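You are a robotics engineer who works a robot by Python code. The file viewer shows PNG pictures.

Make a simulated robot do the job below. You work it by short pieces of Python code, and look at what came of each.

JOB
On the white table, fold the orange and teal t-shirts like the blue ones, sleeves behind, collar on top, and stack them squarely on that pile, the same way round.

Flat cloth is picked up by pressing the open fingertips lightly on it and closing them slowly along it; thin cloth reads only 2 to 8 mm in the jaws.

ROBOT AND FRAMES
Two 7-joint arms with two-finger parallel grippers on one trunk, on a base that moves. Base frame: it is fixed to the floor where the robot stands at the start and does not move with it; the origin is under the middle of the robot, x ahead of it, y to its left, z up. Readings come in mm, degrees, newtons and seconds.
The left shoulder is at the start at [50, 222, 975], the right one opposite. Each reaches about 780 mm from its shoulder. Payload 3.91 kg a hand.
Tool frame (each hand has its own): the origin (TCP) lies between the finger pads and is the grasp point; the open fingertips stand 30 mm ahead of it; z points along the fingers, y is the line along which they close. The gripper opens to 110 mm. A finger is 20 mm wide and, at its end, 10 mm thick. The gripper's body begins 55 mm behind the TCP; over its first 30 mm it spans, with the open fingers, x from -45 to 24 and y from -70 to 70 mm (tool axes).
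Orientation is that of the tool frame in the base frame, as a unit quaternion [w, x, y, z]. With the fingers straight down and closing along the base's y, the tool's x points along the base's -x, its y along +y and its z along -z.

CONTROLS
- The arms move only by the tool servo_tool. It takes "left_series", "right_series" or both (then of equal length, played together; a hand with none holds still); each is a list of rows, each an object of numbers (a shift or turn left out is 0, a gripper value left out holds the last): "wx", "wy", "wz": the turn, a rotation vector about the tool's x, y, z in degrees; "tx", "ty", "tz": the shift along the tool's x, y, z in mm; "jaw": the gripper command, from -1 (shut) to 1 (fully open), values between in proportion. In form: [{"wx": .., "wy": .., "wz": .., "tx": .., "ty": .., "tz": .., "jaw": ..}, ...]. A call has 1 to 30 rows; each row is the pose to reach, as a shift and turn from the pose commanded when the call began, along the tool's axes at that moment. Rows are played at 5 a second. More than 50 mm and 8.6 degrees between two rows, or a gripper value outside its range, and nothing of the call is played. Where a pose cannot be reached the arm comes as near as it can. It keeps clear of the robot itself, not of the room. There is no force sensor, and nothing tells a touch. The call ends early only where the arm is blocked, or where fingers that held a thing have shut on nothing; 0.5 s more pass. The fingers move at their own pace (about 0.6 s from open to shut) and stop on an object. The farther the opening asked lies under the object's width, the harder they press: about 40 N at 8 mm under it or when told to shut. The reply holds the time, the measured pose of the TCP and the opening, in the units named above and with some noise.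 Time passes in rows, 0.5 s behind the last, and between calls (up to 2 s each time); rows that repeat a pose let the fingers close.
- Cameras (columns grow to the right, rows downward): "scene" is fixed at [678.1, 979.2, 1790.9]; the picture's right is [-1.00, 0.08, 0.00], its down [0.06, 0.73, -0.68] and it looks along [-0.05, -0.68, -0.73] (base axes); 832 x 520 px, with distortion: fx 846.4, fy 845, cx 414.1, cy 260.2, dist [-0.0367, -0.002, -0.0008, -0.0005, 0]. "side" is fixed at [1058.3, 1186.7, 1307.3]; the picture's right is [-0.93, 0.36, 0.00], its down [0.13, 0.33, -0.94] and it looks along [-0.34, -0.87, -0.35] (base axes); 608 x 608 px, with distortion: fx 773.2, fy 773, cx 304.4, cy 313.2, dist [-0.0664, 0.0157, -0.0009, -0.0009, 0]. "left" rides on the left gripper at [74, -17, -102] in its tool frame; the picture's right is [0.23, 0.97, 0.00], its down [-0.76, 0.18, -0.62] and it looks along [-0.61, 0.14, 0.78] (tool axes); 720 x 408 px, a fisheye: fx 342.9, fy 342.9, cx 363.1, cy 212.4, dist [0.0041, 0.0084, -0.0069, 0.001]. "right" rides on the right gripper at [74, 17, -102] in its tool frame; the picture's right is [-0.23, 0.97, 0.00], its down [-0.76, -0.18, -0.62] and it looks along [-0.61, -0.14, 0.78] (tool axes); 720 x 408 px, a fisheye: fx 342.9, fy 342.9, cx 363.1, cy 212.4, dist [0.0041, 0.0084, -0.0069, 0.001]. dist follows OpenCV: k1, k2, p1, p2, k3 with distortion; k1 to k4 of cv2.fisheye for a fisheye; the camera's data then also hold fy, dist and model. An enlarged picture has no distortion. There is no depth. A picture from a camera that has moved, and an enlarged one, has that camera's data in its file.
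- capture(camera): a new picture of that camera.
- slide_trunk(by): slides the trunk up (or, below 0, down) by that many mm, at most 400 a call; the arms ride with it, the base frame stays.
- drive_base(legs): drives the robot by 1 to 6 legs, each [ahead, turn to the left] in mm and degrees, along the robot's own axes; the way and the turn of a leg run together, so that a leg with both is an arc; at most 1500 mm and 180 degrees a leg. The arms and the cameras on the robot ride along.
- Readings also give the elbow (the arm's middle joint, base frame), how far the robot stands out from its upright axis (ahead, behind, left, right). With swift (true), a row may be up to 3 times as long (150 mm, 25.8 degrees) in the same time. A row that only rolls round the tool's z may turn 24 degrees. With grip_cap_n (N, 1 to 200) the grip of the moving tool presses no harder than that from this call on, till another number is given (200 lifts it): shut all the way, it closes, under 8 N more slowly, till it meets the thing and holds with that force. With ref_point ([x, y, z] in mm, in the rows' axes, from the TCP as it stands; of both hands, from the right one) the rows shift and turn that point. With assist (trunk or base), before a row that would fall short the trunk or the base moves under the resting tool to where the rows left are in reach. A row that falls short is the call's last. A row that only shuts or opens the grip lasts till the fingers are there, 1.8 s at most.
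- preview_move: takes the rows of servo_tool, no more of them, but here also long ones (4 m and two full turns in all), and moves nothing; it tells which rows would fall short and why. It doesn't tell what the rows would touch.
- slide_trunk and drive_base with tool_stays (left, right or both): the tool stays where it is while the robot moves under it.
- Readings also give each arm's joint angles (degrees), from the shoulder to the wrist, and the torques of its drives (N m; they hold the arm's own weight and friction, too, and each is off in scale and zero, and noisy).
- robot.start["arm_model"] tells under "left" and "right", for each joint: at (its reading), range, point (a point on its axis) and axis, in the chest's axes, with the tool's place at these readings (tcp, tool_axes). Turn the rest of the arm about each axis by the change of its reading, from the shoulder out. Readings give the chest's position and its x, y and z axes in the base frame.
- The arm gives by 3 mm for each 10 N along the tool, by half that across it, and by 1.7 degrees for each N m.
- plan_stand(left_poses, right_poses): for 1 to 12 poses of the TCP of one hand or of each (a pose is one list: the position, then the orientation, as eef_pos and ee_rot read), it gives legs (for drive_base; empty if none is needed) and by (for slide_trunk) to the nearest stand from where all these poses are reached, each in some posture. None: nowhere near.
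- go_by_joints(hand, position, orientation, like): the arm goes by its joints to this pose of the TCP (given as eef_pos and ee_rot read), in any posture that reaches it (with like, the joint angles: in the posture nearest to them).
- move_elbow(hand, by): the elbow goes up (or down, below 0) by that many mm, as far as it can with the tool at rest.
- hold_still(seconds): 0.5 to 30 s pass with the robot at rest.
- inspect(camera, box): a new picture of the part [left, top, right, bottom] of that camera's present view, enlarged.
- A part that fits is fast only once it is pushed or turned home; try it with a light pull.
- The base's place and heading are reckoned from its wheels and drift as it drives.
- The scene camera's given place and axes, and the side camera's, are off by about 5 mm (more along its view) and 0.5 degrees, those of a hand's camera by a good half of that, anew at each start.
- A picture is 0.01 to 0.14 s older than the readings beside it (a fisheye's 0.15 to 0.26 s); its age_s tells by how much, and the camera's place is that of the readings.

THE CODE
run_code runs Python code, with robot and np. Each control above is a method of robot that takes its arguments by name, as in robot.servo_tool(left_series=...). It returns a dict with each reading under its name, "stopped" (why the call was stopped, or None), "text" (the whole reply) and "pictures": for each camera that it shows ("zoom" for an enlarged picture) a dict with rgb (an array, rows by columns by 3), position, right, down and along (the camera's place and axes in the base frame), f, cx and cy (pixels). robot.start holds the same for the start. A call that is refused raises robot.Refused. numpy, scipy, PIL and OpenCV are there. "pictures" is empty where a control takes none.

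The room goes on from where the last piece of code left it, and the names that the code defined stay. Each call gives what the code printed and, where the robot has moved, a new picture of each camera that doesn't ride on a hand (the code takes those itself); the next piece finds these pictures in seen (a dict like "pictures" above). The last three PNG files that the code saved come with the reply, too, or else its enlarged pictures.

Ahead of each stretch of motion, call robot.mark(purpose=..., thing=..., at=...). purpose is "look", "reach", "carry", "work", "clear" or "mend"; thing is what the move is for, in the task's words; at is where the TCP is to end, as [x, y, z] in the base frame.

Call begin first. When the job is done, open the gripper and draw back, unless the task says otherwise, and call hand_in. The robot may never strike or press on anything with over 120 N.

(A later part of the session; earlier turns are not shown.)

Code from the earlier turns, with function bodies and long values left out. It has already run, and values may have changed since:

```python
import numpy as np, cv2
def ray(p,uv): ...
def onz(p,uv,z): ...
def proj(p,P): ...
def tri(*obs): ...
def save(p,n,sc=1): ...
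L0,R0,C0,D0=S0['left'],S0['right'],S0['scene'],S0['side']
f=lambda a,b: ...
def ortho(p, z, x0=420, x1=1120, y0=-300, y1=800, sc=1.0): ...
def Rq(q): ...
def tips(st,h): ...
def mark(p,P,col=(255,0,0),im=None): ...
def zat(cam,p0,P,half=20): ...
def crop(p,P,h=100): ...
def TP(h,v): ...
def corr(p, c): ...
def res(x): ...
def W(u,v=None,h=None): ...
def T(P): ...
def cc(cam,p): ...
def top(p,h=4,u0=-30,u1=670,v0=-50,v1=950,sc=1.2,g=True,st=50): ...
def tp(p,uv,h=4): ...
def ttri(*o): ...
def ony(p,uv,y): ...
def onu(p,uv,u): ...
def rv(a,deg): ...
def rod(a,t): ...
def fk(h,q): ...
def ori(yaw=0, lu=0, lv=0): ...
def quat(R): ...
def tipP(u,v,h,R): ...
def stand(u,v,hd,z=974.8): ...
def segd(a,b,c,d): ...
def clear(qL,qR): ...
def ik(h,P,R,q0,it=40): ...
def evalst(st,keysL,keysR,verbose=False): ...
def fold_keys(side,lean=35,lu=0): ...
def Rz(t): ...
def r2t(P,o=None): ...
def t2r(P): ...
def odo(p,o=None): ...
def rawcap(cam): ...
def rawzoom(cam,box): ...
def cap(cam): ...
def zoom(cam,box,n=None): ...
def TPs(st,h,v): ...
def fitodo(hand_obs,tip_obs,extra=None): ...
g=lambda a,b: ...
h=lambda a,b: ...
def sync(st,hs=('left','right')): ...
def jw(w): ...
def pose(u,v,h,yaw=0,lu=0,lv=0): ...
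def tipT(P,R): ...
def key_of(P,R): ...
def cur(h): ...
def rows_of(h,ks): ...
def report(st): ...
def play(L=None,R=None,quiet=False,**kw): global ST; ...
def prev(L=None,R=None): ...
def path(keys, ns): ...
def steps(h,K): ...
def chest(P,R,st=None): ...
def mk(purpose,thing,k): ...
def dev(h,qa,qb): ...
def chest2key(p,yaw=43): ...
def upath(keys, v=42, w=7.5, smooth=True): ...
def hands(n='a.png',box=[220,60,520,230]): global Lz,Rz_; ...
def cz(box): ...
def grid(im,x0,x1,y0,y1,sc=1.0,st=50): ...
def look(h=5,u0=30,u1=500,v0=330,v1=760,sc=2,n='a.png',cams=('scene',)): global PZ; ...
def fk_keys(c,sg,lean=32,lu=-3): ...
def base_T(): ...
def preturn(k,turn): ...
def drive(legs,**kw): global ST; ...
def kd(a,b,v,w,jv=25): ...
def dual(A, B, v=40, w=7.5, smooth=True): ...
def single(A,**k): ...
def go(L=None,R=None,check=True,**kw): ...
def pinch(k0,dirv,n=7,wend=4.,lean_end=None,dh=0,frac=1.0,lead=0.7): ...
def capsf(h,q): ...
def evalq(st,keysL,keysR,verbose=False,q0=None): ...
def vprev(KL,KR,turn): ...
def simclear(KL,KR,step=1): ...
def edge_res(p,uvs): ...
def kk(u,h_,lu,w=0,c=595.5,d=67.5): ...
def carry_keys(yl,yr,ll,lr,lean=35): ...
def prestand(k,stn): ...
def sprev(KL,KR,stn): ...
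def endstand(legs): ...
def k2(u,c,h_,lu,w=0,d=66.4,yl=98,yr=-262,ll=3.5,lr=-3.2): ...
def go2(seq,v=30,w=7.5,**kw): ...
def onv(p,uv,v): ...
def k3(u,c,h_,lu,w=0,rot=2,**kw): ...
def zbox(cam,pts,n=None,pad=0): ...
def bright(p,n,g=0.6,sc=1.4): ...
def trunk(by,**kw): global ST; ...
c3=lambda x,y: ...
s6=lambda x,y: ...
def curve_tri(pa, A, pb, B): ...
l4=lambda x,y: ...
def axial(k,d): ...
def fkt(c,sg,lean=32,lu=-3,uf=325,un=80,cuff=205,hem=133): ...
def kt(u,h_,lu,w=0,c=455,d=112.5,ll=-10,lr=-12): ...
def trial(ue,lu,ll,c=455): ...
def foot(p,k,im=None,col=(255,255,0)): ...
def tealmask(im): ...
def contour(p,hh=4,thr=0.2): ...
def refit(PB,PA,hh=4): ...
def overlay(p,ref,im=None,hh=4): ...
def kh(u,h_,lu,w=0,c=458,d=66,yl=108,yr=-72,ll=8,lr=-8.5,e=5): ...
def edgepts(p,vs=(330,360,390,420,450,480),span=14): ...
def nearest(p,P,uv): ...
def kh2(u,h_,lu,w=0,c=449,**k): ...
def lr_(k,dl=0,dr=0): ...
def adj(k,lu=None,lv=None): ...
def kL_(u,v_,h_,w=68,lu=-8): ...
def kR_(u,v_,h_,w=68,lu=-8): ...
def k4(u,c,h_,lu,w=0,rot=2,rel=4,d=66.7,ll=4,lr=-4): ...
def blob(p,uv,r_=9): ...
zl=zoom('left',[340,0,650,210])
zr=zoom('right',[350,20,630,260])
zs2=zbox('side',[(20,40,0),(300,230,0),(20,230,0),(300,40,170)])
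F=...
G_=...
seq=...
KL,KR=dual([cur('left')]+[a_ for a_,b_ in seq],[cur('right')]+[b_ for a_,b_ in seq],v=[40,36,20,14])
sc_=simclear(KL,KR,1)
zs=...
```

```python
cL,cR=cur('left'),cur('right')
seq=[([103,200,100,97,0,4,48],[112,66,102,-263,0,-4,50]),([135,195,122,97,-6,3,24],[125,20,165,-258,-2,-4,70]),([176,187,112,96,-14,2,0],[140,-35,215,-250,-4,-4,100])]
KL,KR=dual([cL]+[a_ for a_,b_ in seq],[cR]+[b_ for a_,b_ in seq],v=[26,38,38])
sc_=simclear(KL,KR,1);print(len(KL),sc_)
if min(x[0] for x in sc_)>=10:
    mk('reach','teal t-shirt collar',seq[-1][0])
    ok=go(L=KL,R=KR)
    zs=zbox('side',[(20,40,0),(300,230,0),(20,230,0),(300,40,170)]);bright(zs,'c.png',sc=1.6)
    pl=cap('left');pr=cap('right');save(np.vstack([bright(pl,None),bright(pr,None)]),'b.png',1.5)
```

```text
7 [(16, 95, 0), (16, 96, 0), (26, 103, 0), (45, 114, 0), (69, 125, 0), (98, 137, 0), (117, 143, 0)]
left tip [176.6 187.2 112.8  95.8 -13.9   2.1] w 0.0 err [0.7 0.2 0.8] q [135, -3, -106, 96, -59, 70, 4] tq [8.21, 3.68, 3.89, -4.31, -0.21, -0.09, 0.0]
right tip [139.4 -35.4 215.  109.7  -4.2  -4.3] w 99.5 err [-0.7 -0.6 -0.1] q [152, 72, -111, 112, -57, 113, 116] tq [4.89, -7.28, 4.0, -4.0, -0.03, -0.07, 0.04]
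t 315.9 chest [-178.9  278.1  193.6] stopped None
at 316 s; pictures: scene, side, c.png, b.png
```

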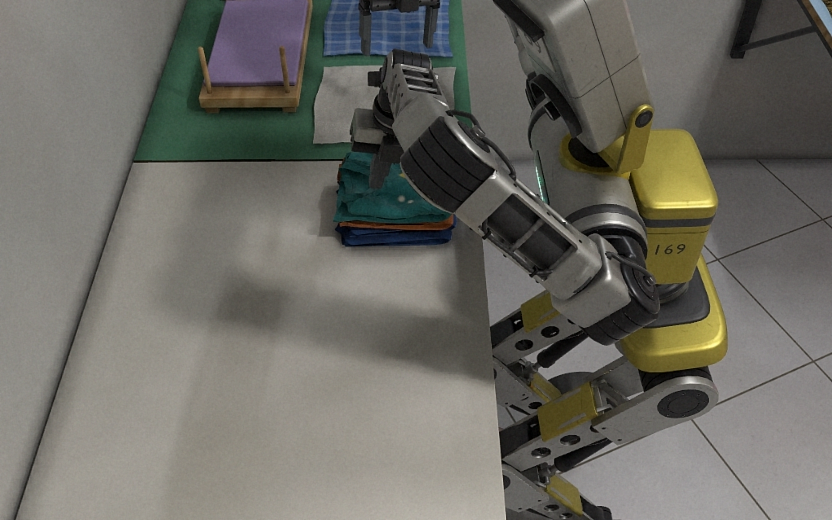

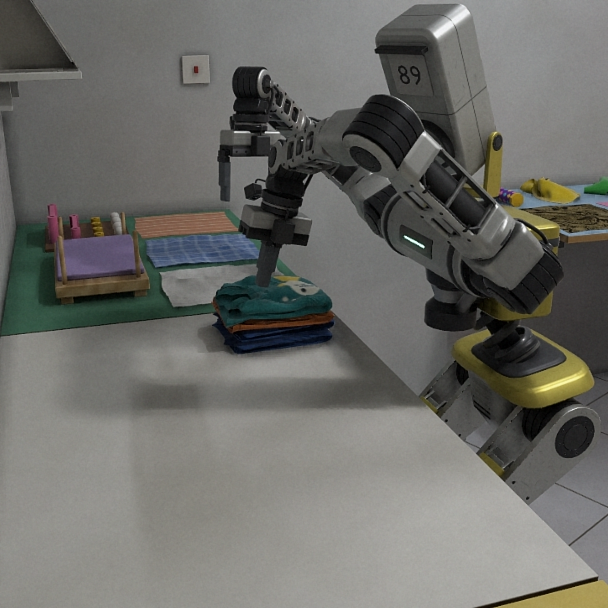

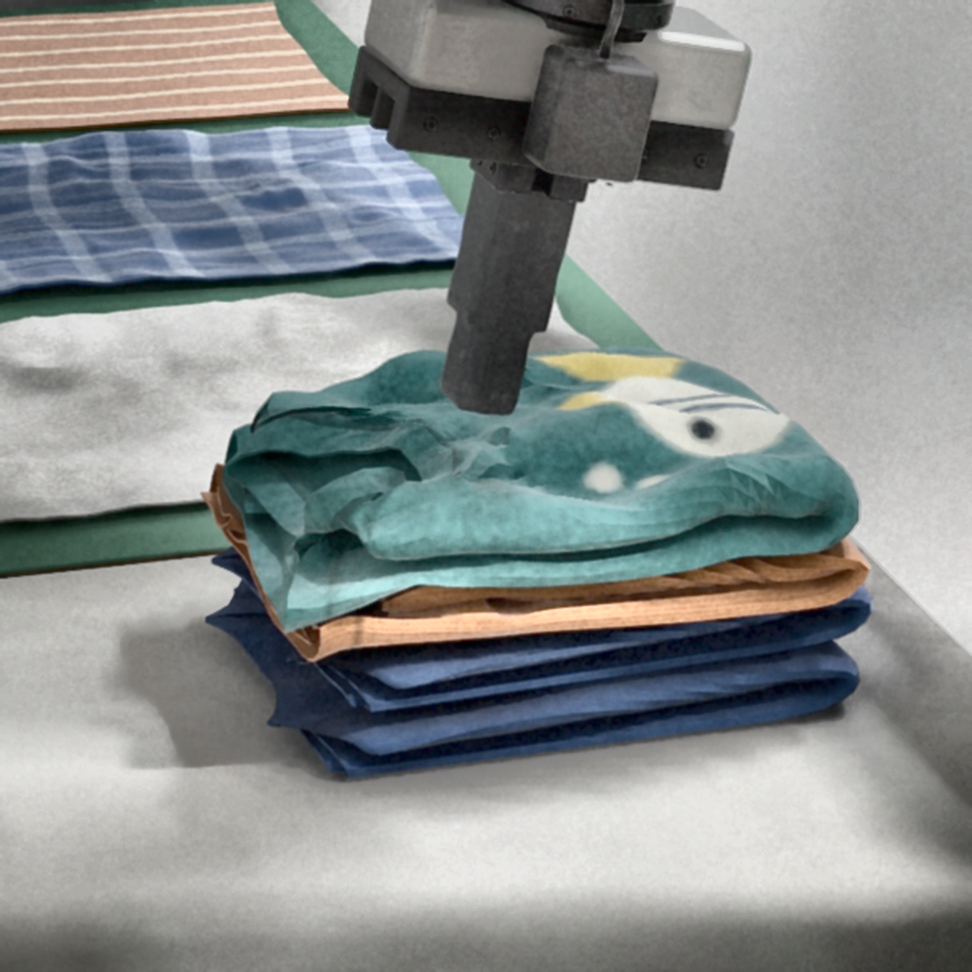

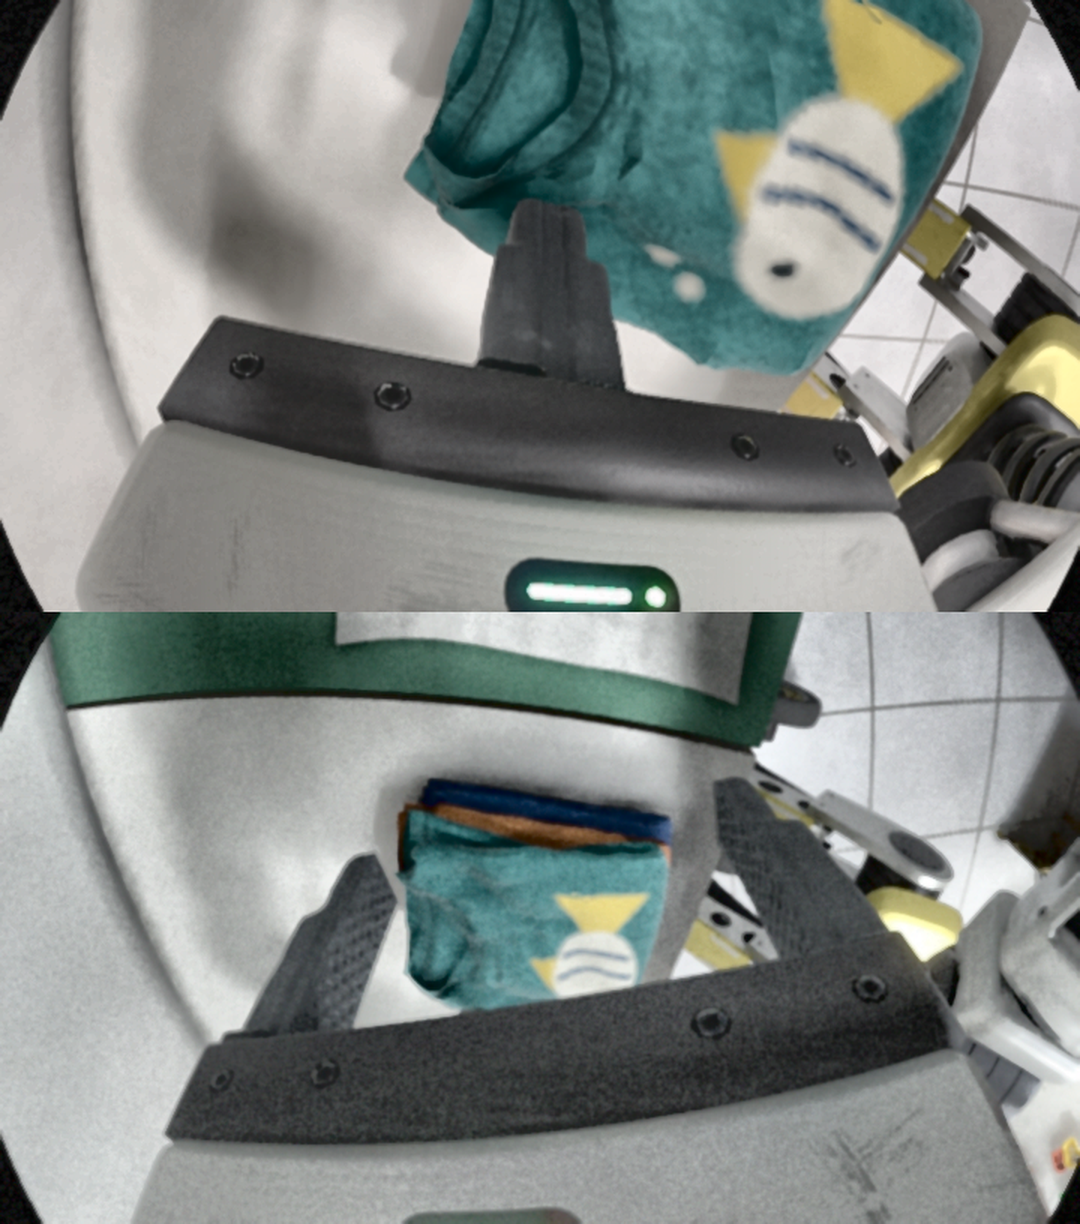

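```python
K=single([cur('left'),[184,185,90,96,-14,2,0],[197,185,81,96,-14,2,0],[217,185,76,96,-12,2,0],[231,185,67,96,-8,2,0]],v=[16,10,9,8])
print(K[:,[0,2]].round(0).tolist())
mk('work','teal t-shirt collar',K[-1])
ok=go(L=K)
zs=zbox('side',[(20,40,0),(300,230,0),(20,230,0),(300,40,170)]);bright(zs,'c.png',sc=1.6)
bright(zoom('left',[220,0,520,230]),'b.png')
```

```text
[[178.0, 102.0], [185.0, 89.0], [192.0, 83.0], [200.0, 80.0], [208.0, 78.0], [216.0, 76.0], [222.0, 73.0], [228.0, 69.0], [231.0, 67.0]]
left tip [231.3 184.9  66.7  95.9  -7.9   2. ] w 0.0 err [ 0.4 -0.1 -0.3] q [124, -5, -110, 83, -60, 71, -6] tq [10.92, 2.52, 4.25, -3.46, -0.11, -0.11, 0.03]
right tip [139.6 -34.8 214.4 109.9  -4.1  -3.9] w 99.5 err [-0.5  0.3 -0.6] q [152, 72, -111, 112, -57, 113, 116] tq [4.53, -7.0, 3.51, -4.4, 0.08, -0.04, -0.06]
t 318.0 chest [-178.7  277.9  193.6] stopped None
at 319 s; pictures: scene, side, c.png, b.png
```

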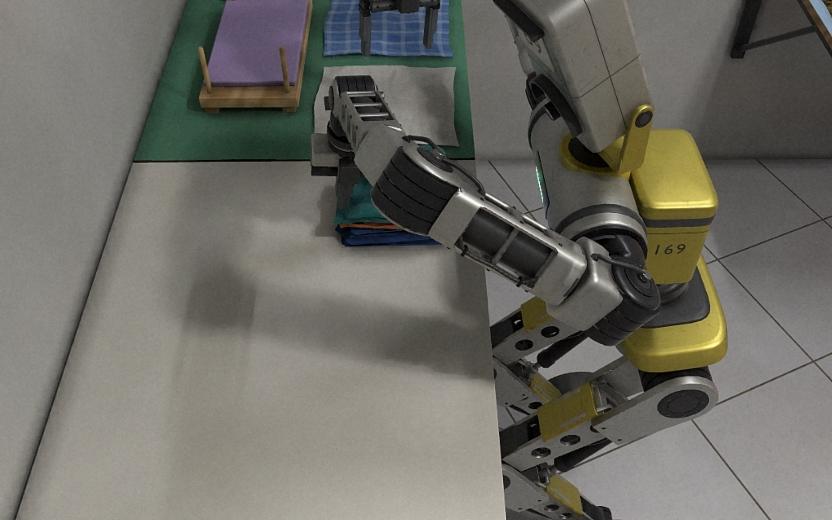

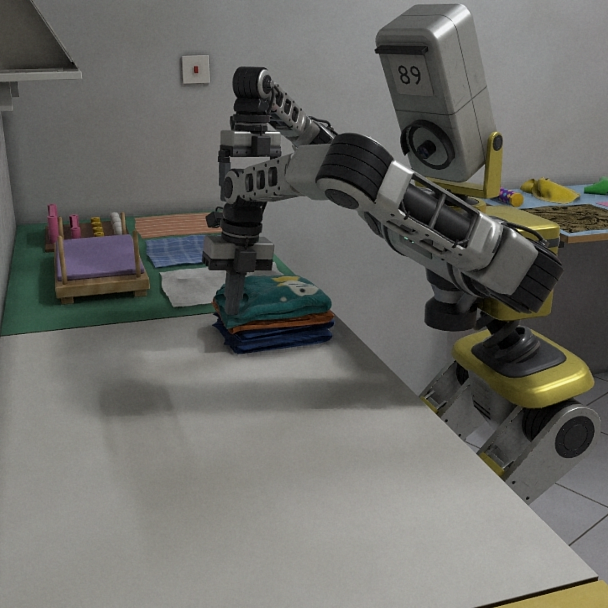

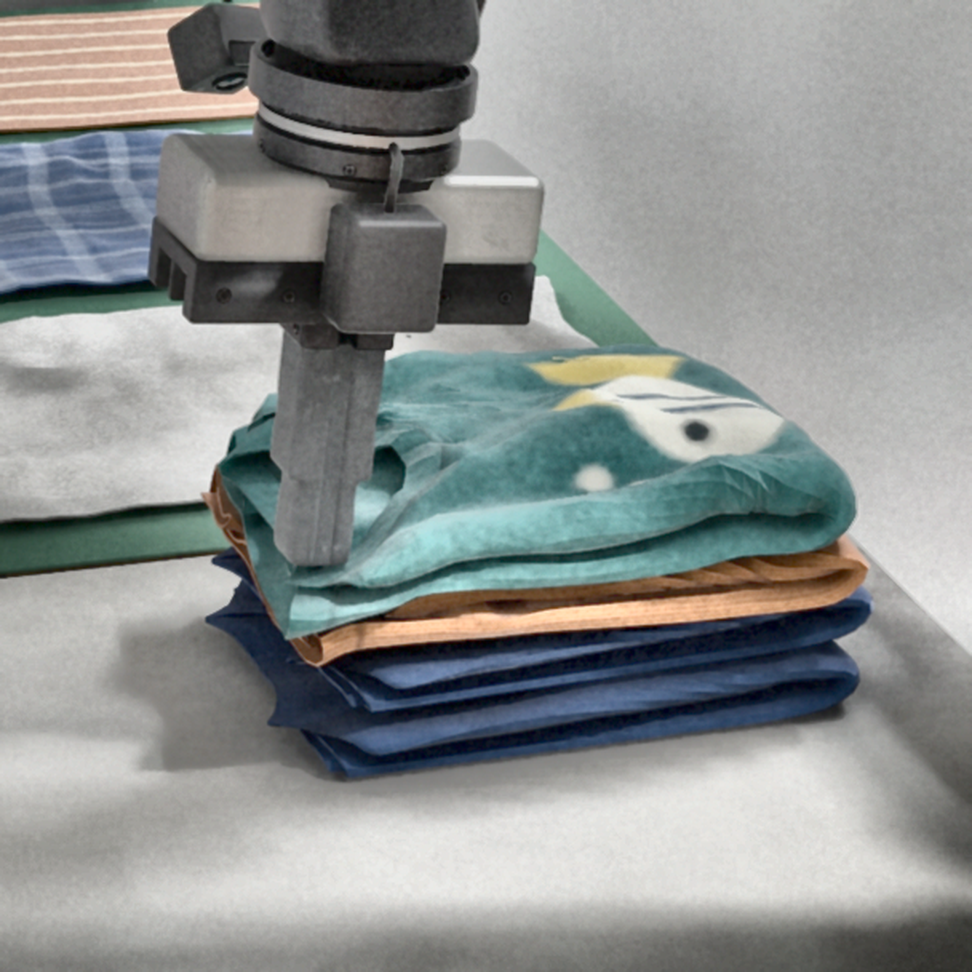

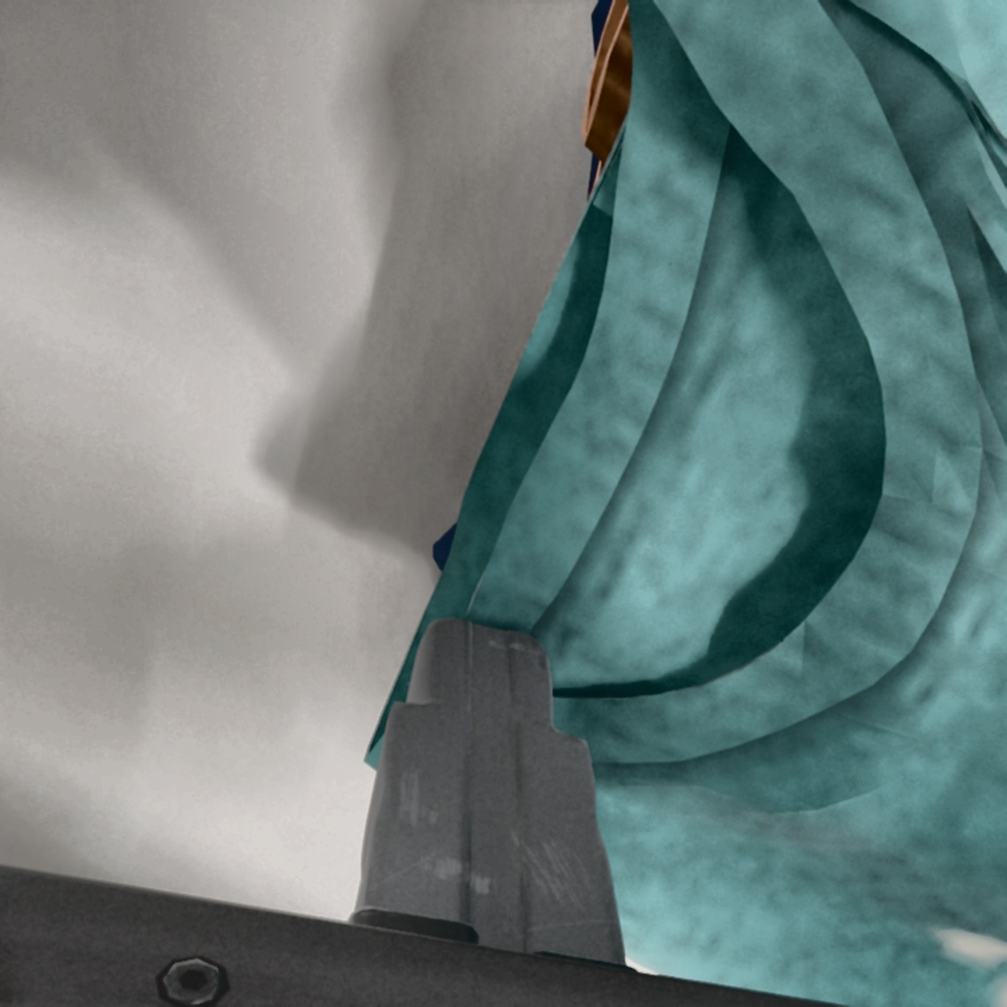

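```python
K=single([cur('left'),[233,186,100,96,-6,2,8],[215,270,150,95,-3,2,60],[140,470,150,92,0,4,104],[100,600,135,90,0,6,108]],v=[20,40,44,44])
KR=np.repeat([cur('right')],len(K),0);KR[:,6]=108
sc_=simclear(K,KR,2);print(len(K),sc_)
mk('clear','teal t-shirt',K[-1])
ok=go(L=K,R=KR)
zs=zbox('side',[(20,40,0),(280,230,0),(20,230,0),(280,40,130)]);bright(zs,'c.png',sc=1.6)
zd=zbox('scene',[(20,30,100),(280,240,0),(20,240,0),(280,30,100)]);bright(zd,'a.png',sc=1.5)
zr=zoom('right',[230,90,480,290]);bright(zr,'b.png')
```

```text
14 [(148, 180, 0), (146, 184, 0), (197, 197, 0), (268, 188, 0), (334, 162, 0), (334, 147, 0), (334, 159, 0)]
left tip [100.  599.5 134.4  90.2   0.    6.1] w 107.5 err [ 0.1 -0.4 -0.6] q [142, 82, -109, 124, -61, 108, -44] tq [4.29, -7.69, 4.12, -2.3, 0.02, -0.12, 0.09]
right tip [139.3 -35.  214.4 109.8  -4.   -4. ] w 107.5 err [-0.7  0.1 -0.6] q [152, 72, -111, 112, -57, 113, 116] tq [4.9, -7.36, 3.82, -4.03, 0.01, -0.06, 0.0]
t 322.1 chest [-178.8  277.9  193.8] stopped None
at 322 s; pictures: scene, side, c.png, a.png, b.png
```

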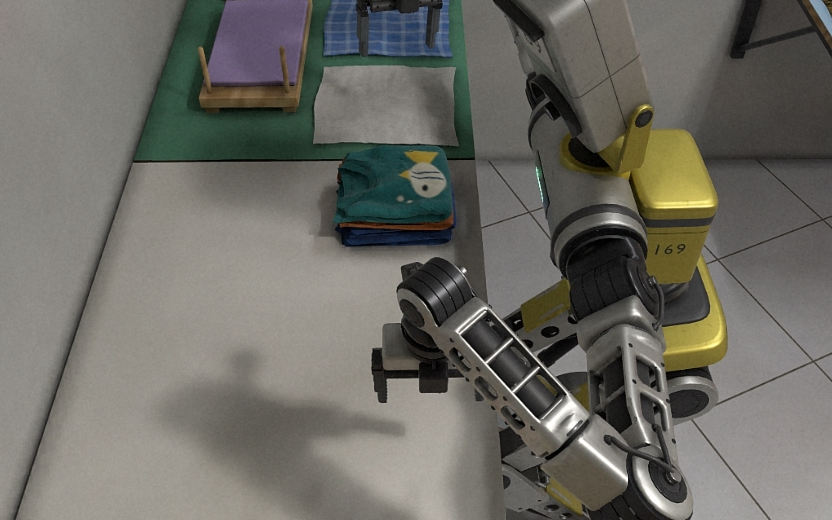

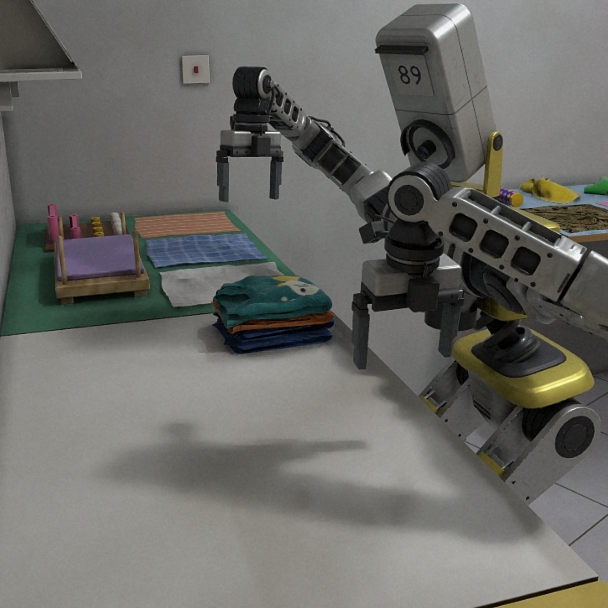

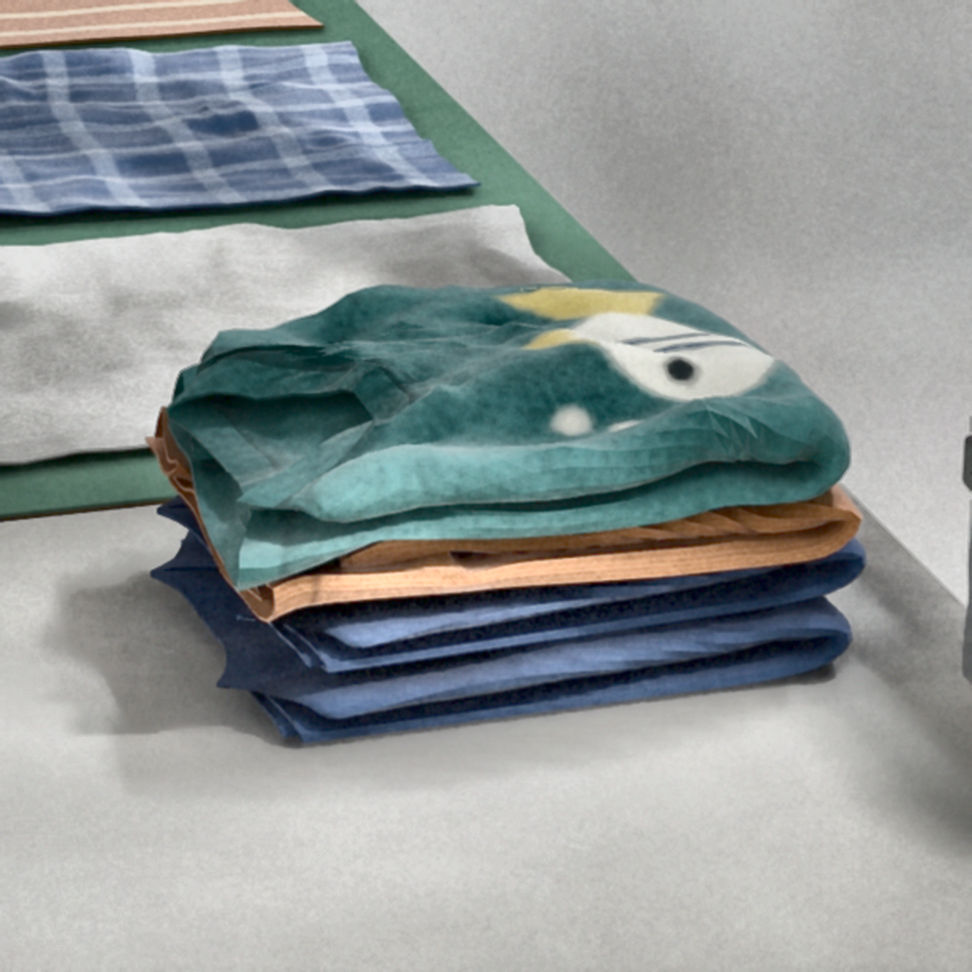

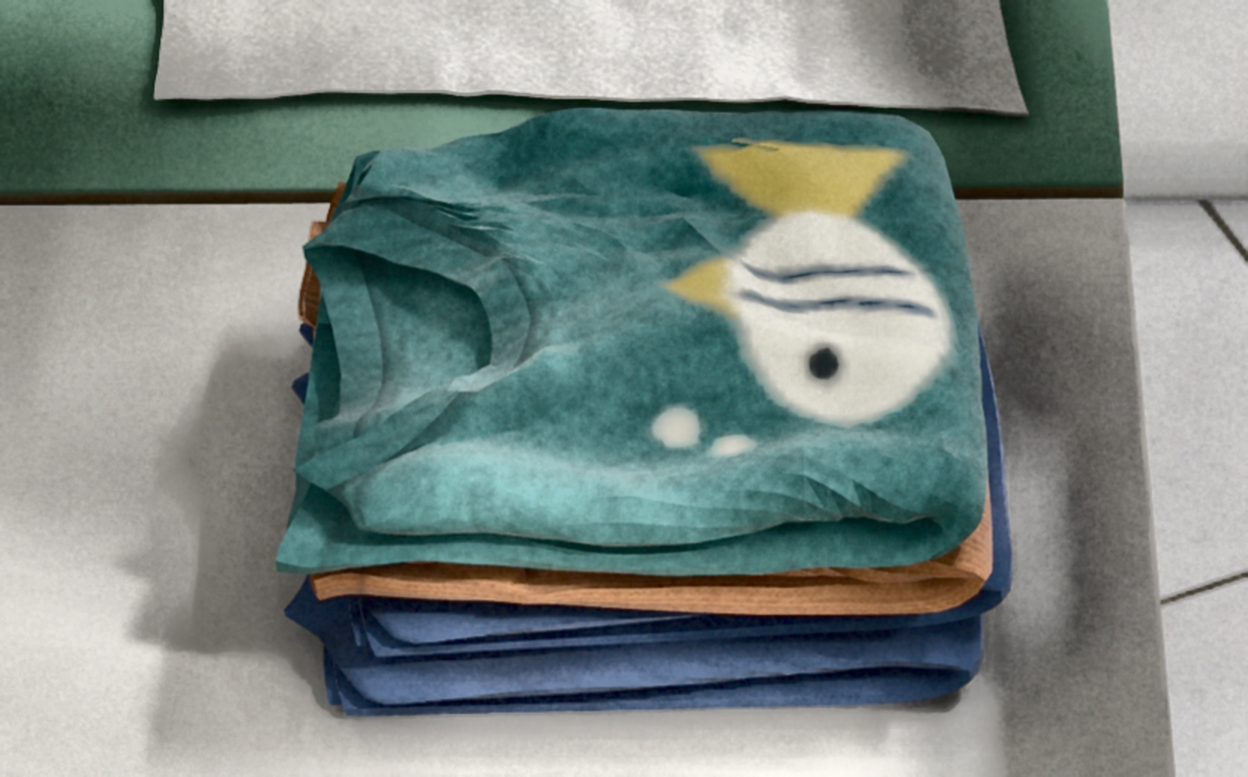

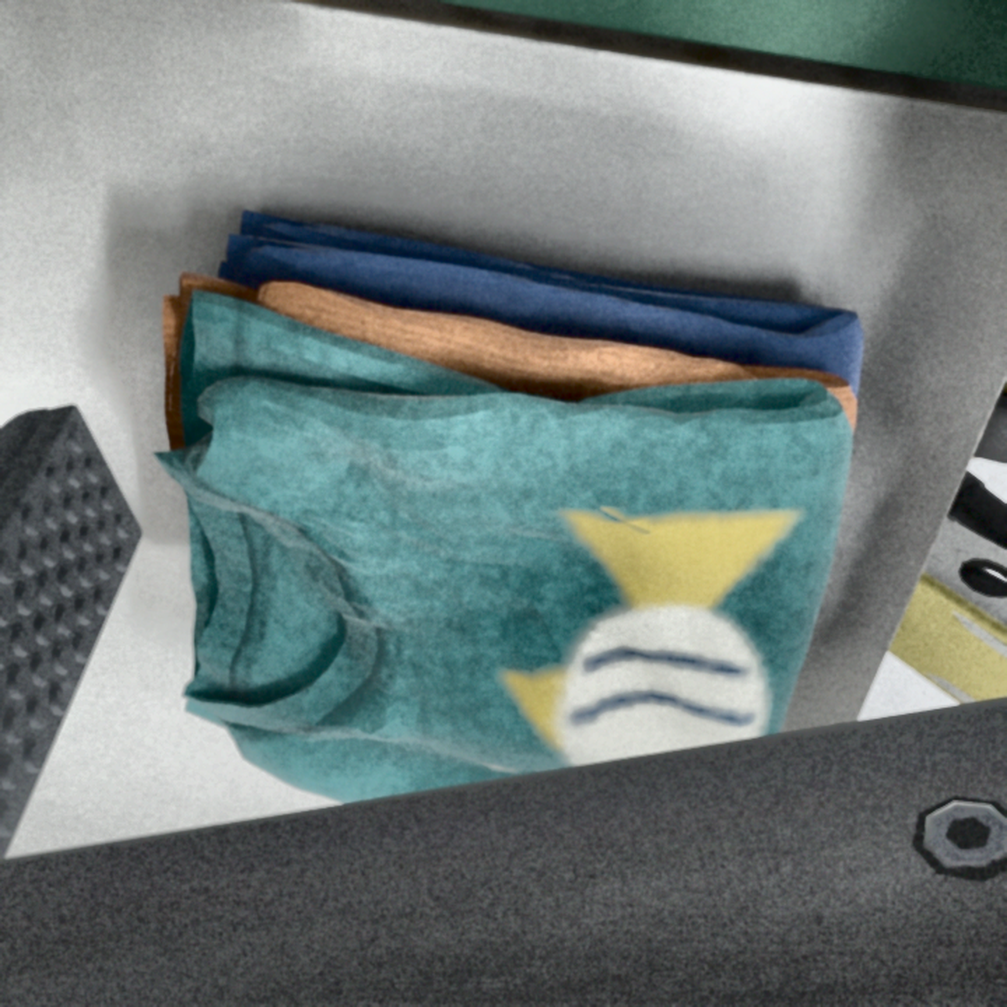

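```python
for nm,a_,c2 in (('teal hem L',(277,570),(236,588)),('collar tip L',(296,470),(240,502)),('collar tip R',(303,247),(166,407)),('eye',(824,363),(680,369)),('blue collar tip',(285,613),(217,686)),('orange hem L',(318,598),(270,621))):
    print(nm,ttri((zd,np.array(a_)/1.5),(zs,np.array(c2)/1.6)))
print('teal near edge',tp(zd,np.array([(985,500),(968,300),(945,165)])/1.5,72).round(0).tolist())
print('blue near edge',tp(zd,np.array([(1011,570),(985,345)])/1.5,28).round(0).tolist())
print('teal right side',tp(zr,np.array([(192,292),(820,380)])/1.4,66).round(0).tolist())
pn=cap('scene');pn2=cap('side')
save(np.vstack([C0['rgb'][:300,100:560],pn['rgb'][:300,100:560]]),'a.png',2)
save(np.vstack([D0['rgb'][180:380,:380],pn2['rgb'][180:380,:380]]),'b.png',2.4)
```

```text
teal hem L (array([243.6, 210.5,  51.1]), [0.0, 0.0])
collar tip L (array([237.9, 192.3,  71. ]), [0.2, 0.2])
collar tip R (array([241.4,  99.9,  70.2]), [0.3, 0.3])
eye (array([ 95.3, 172.3,  90.6]), [0.3, 0.3])
blue collar tip (array([245.9, 186.7,  10.8]), [0.2, 0.2])
orange hem L (array([233.5, 208.9,  38.8]), [0.1, 0.1])
teal near edge [[52.0, 207.0, 72.0], [54.0, 127.0, 72.0], [59.0, 69.0, 72.0]]
blue near edge [[43.0, 189.0, 28.0], [47.0, 97.0, 28.0]]
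teal right side [[227.0, 46.0, 66.0], [70.0, 46.0, 66.0]]
at 322 s; pictures: a.png, b.png
```

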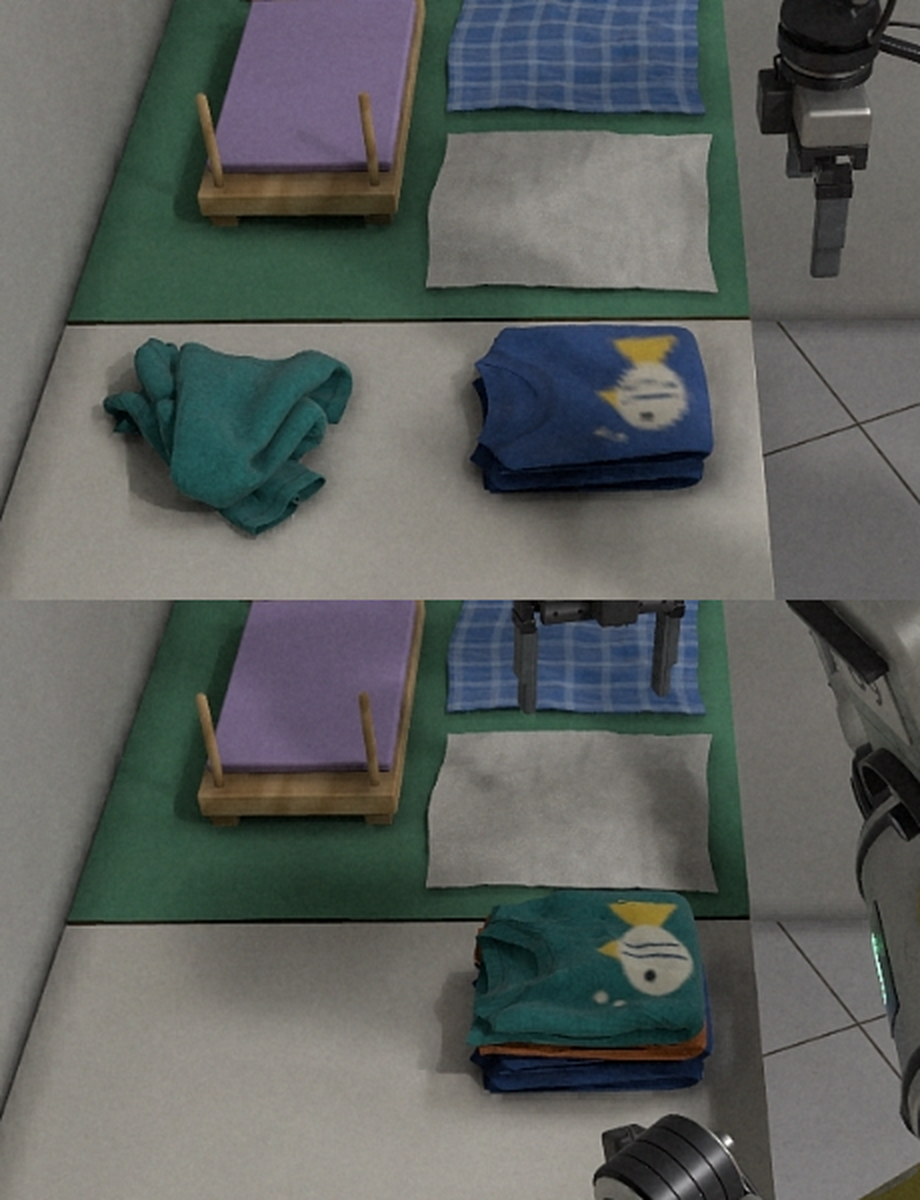

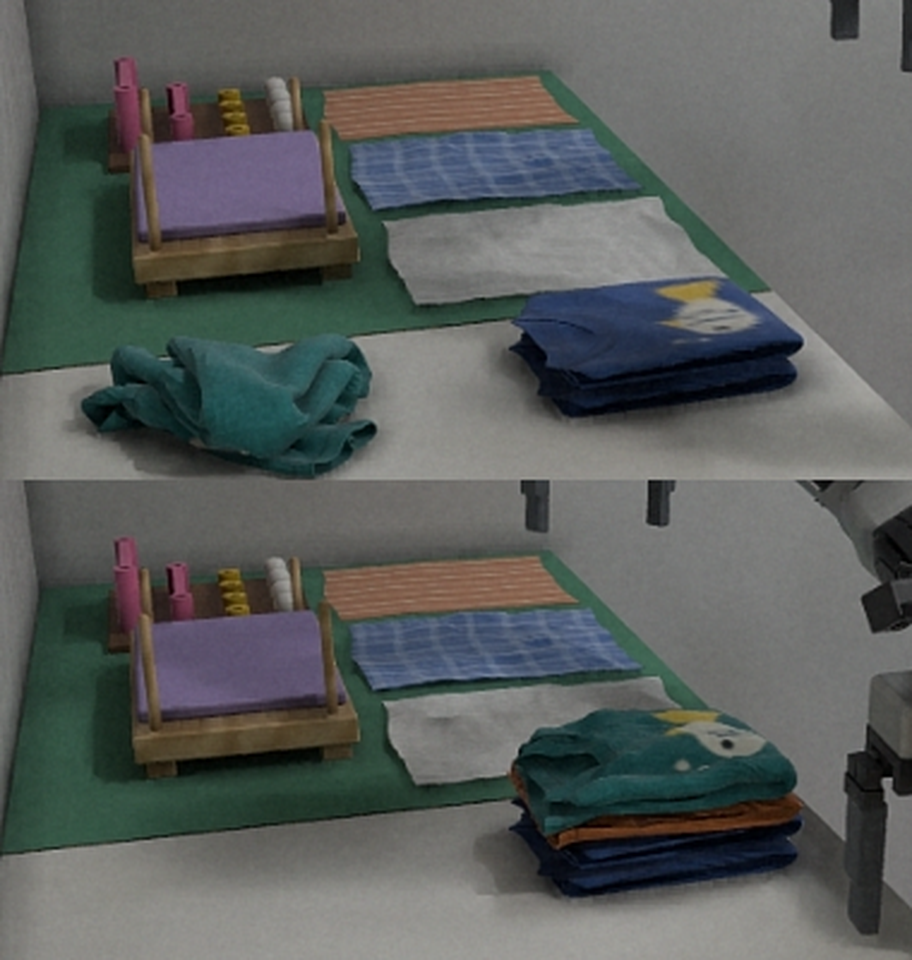

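Request:
hand_in()

```text
Handed in.
```

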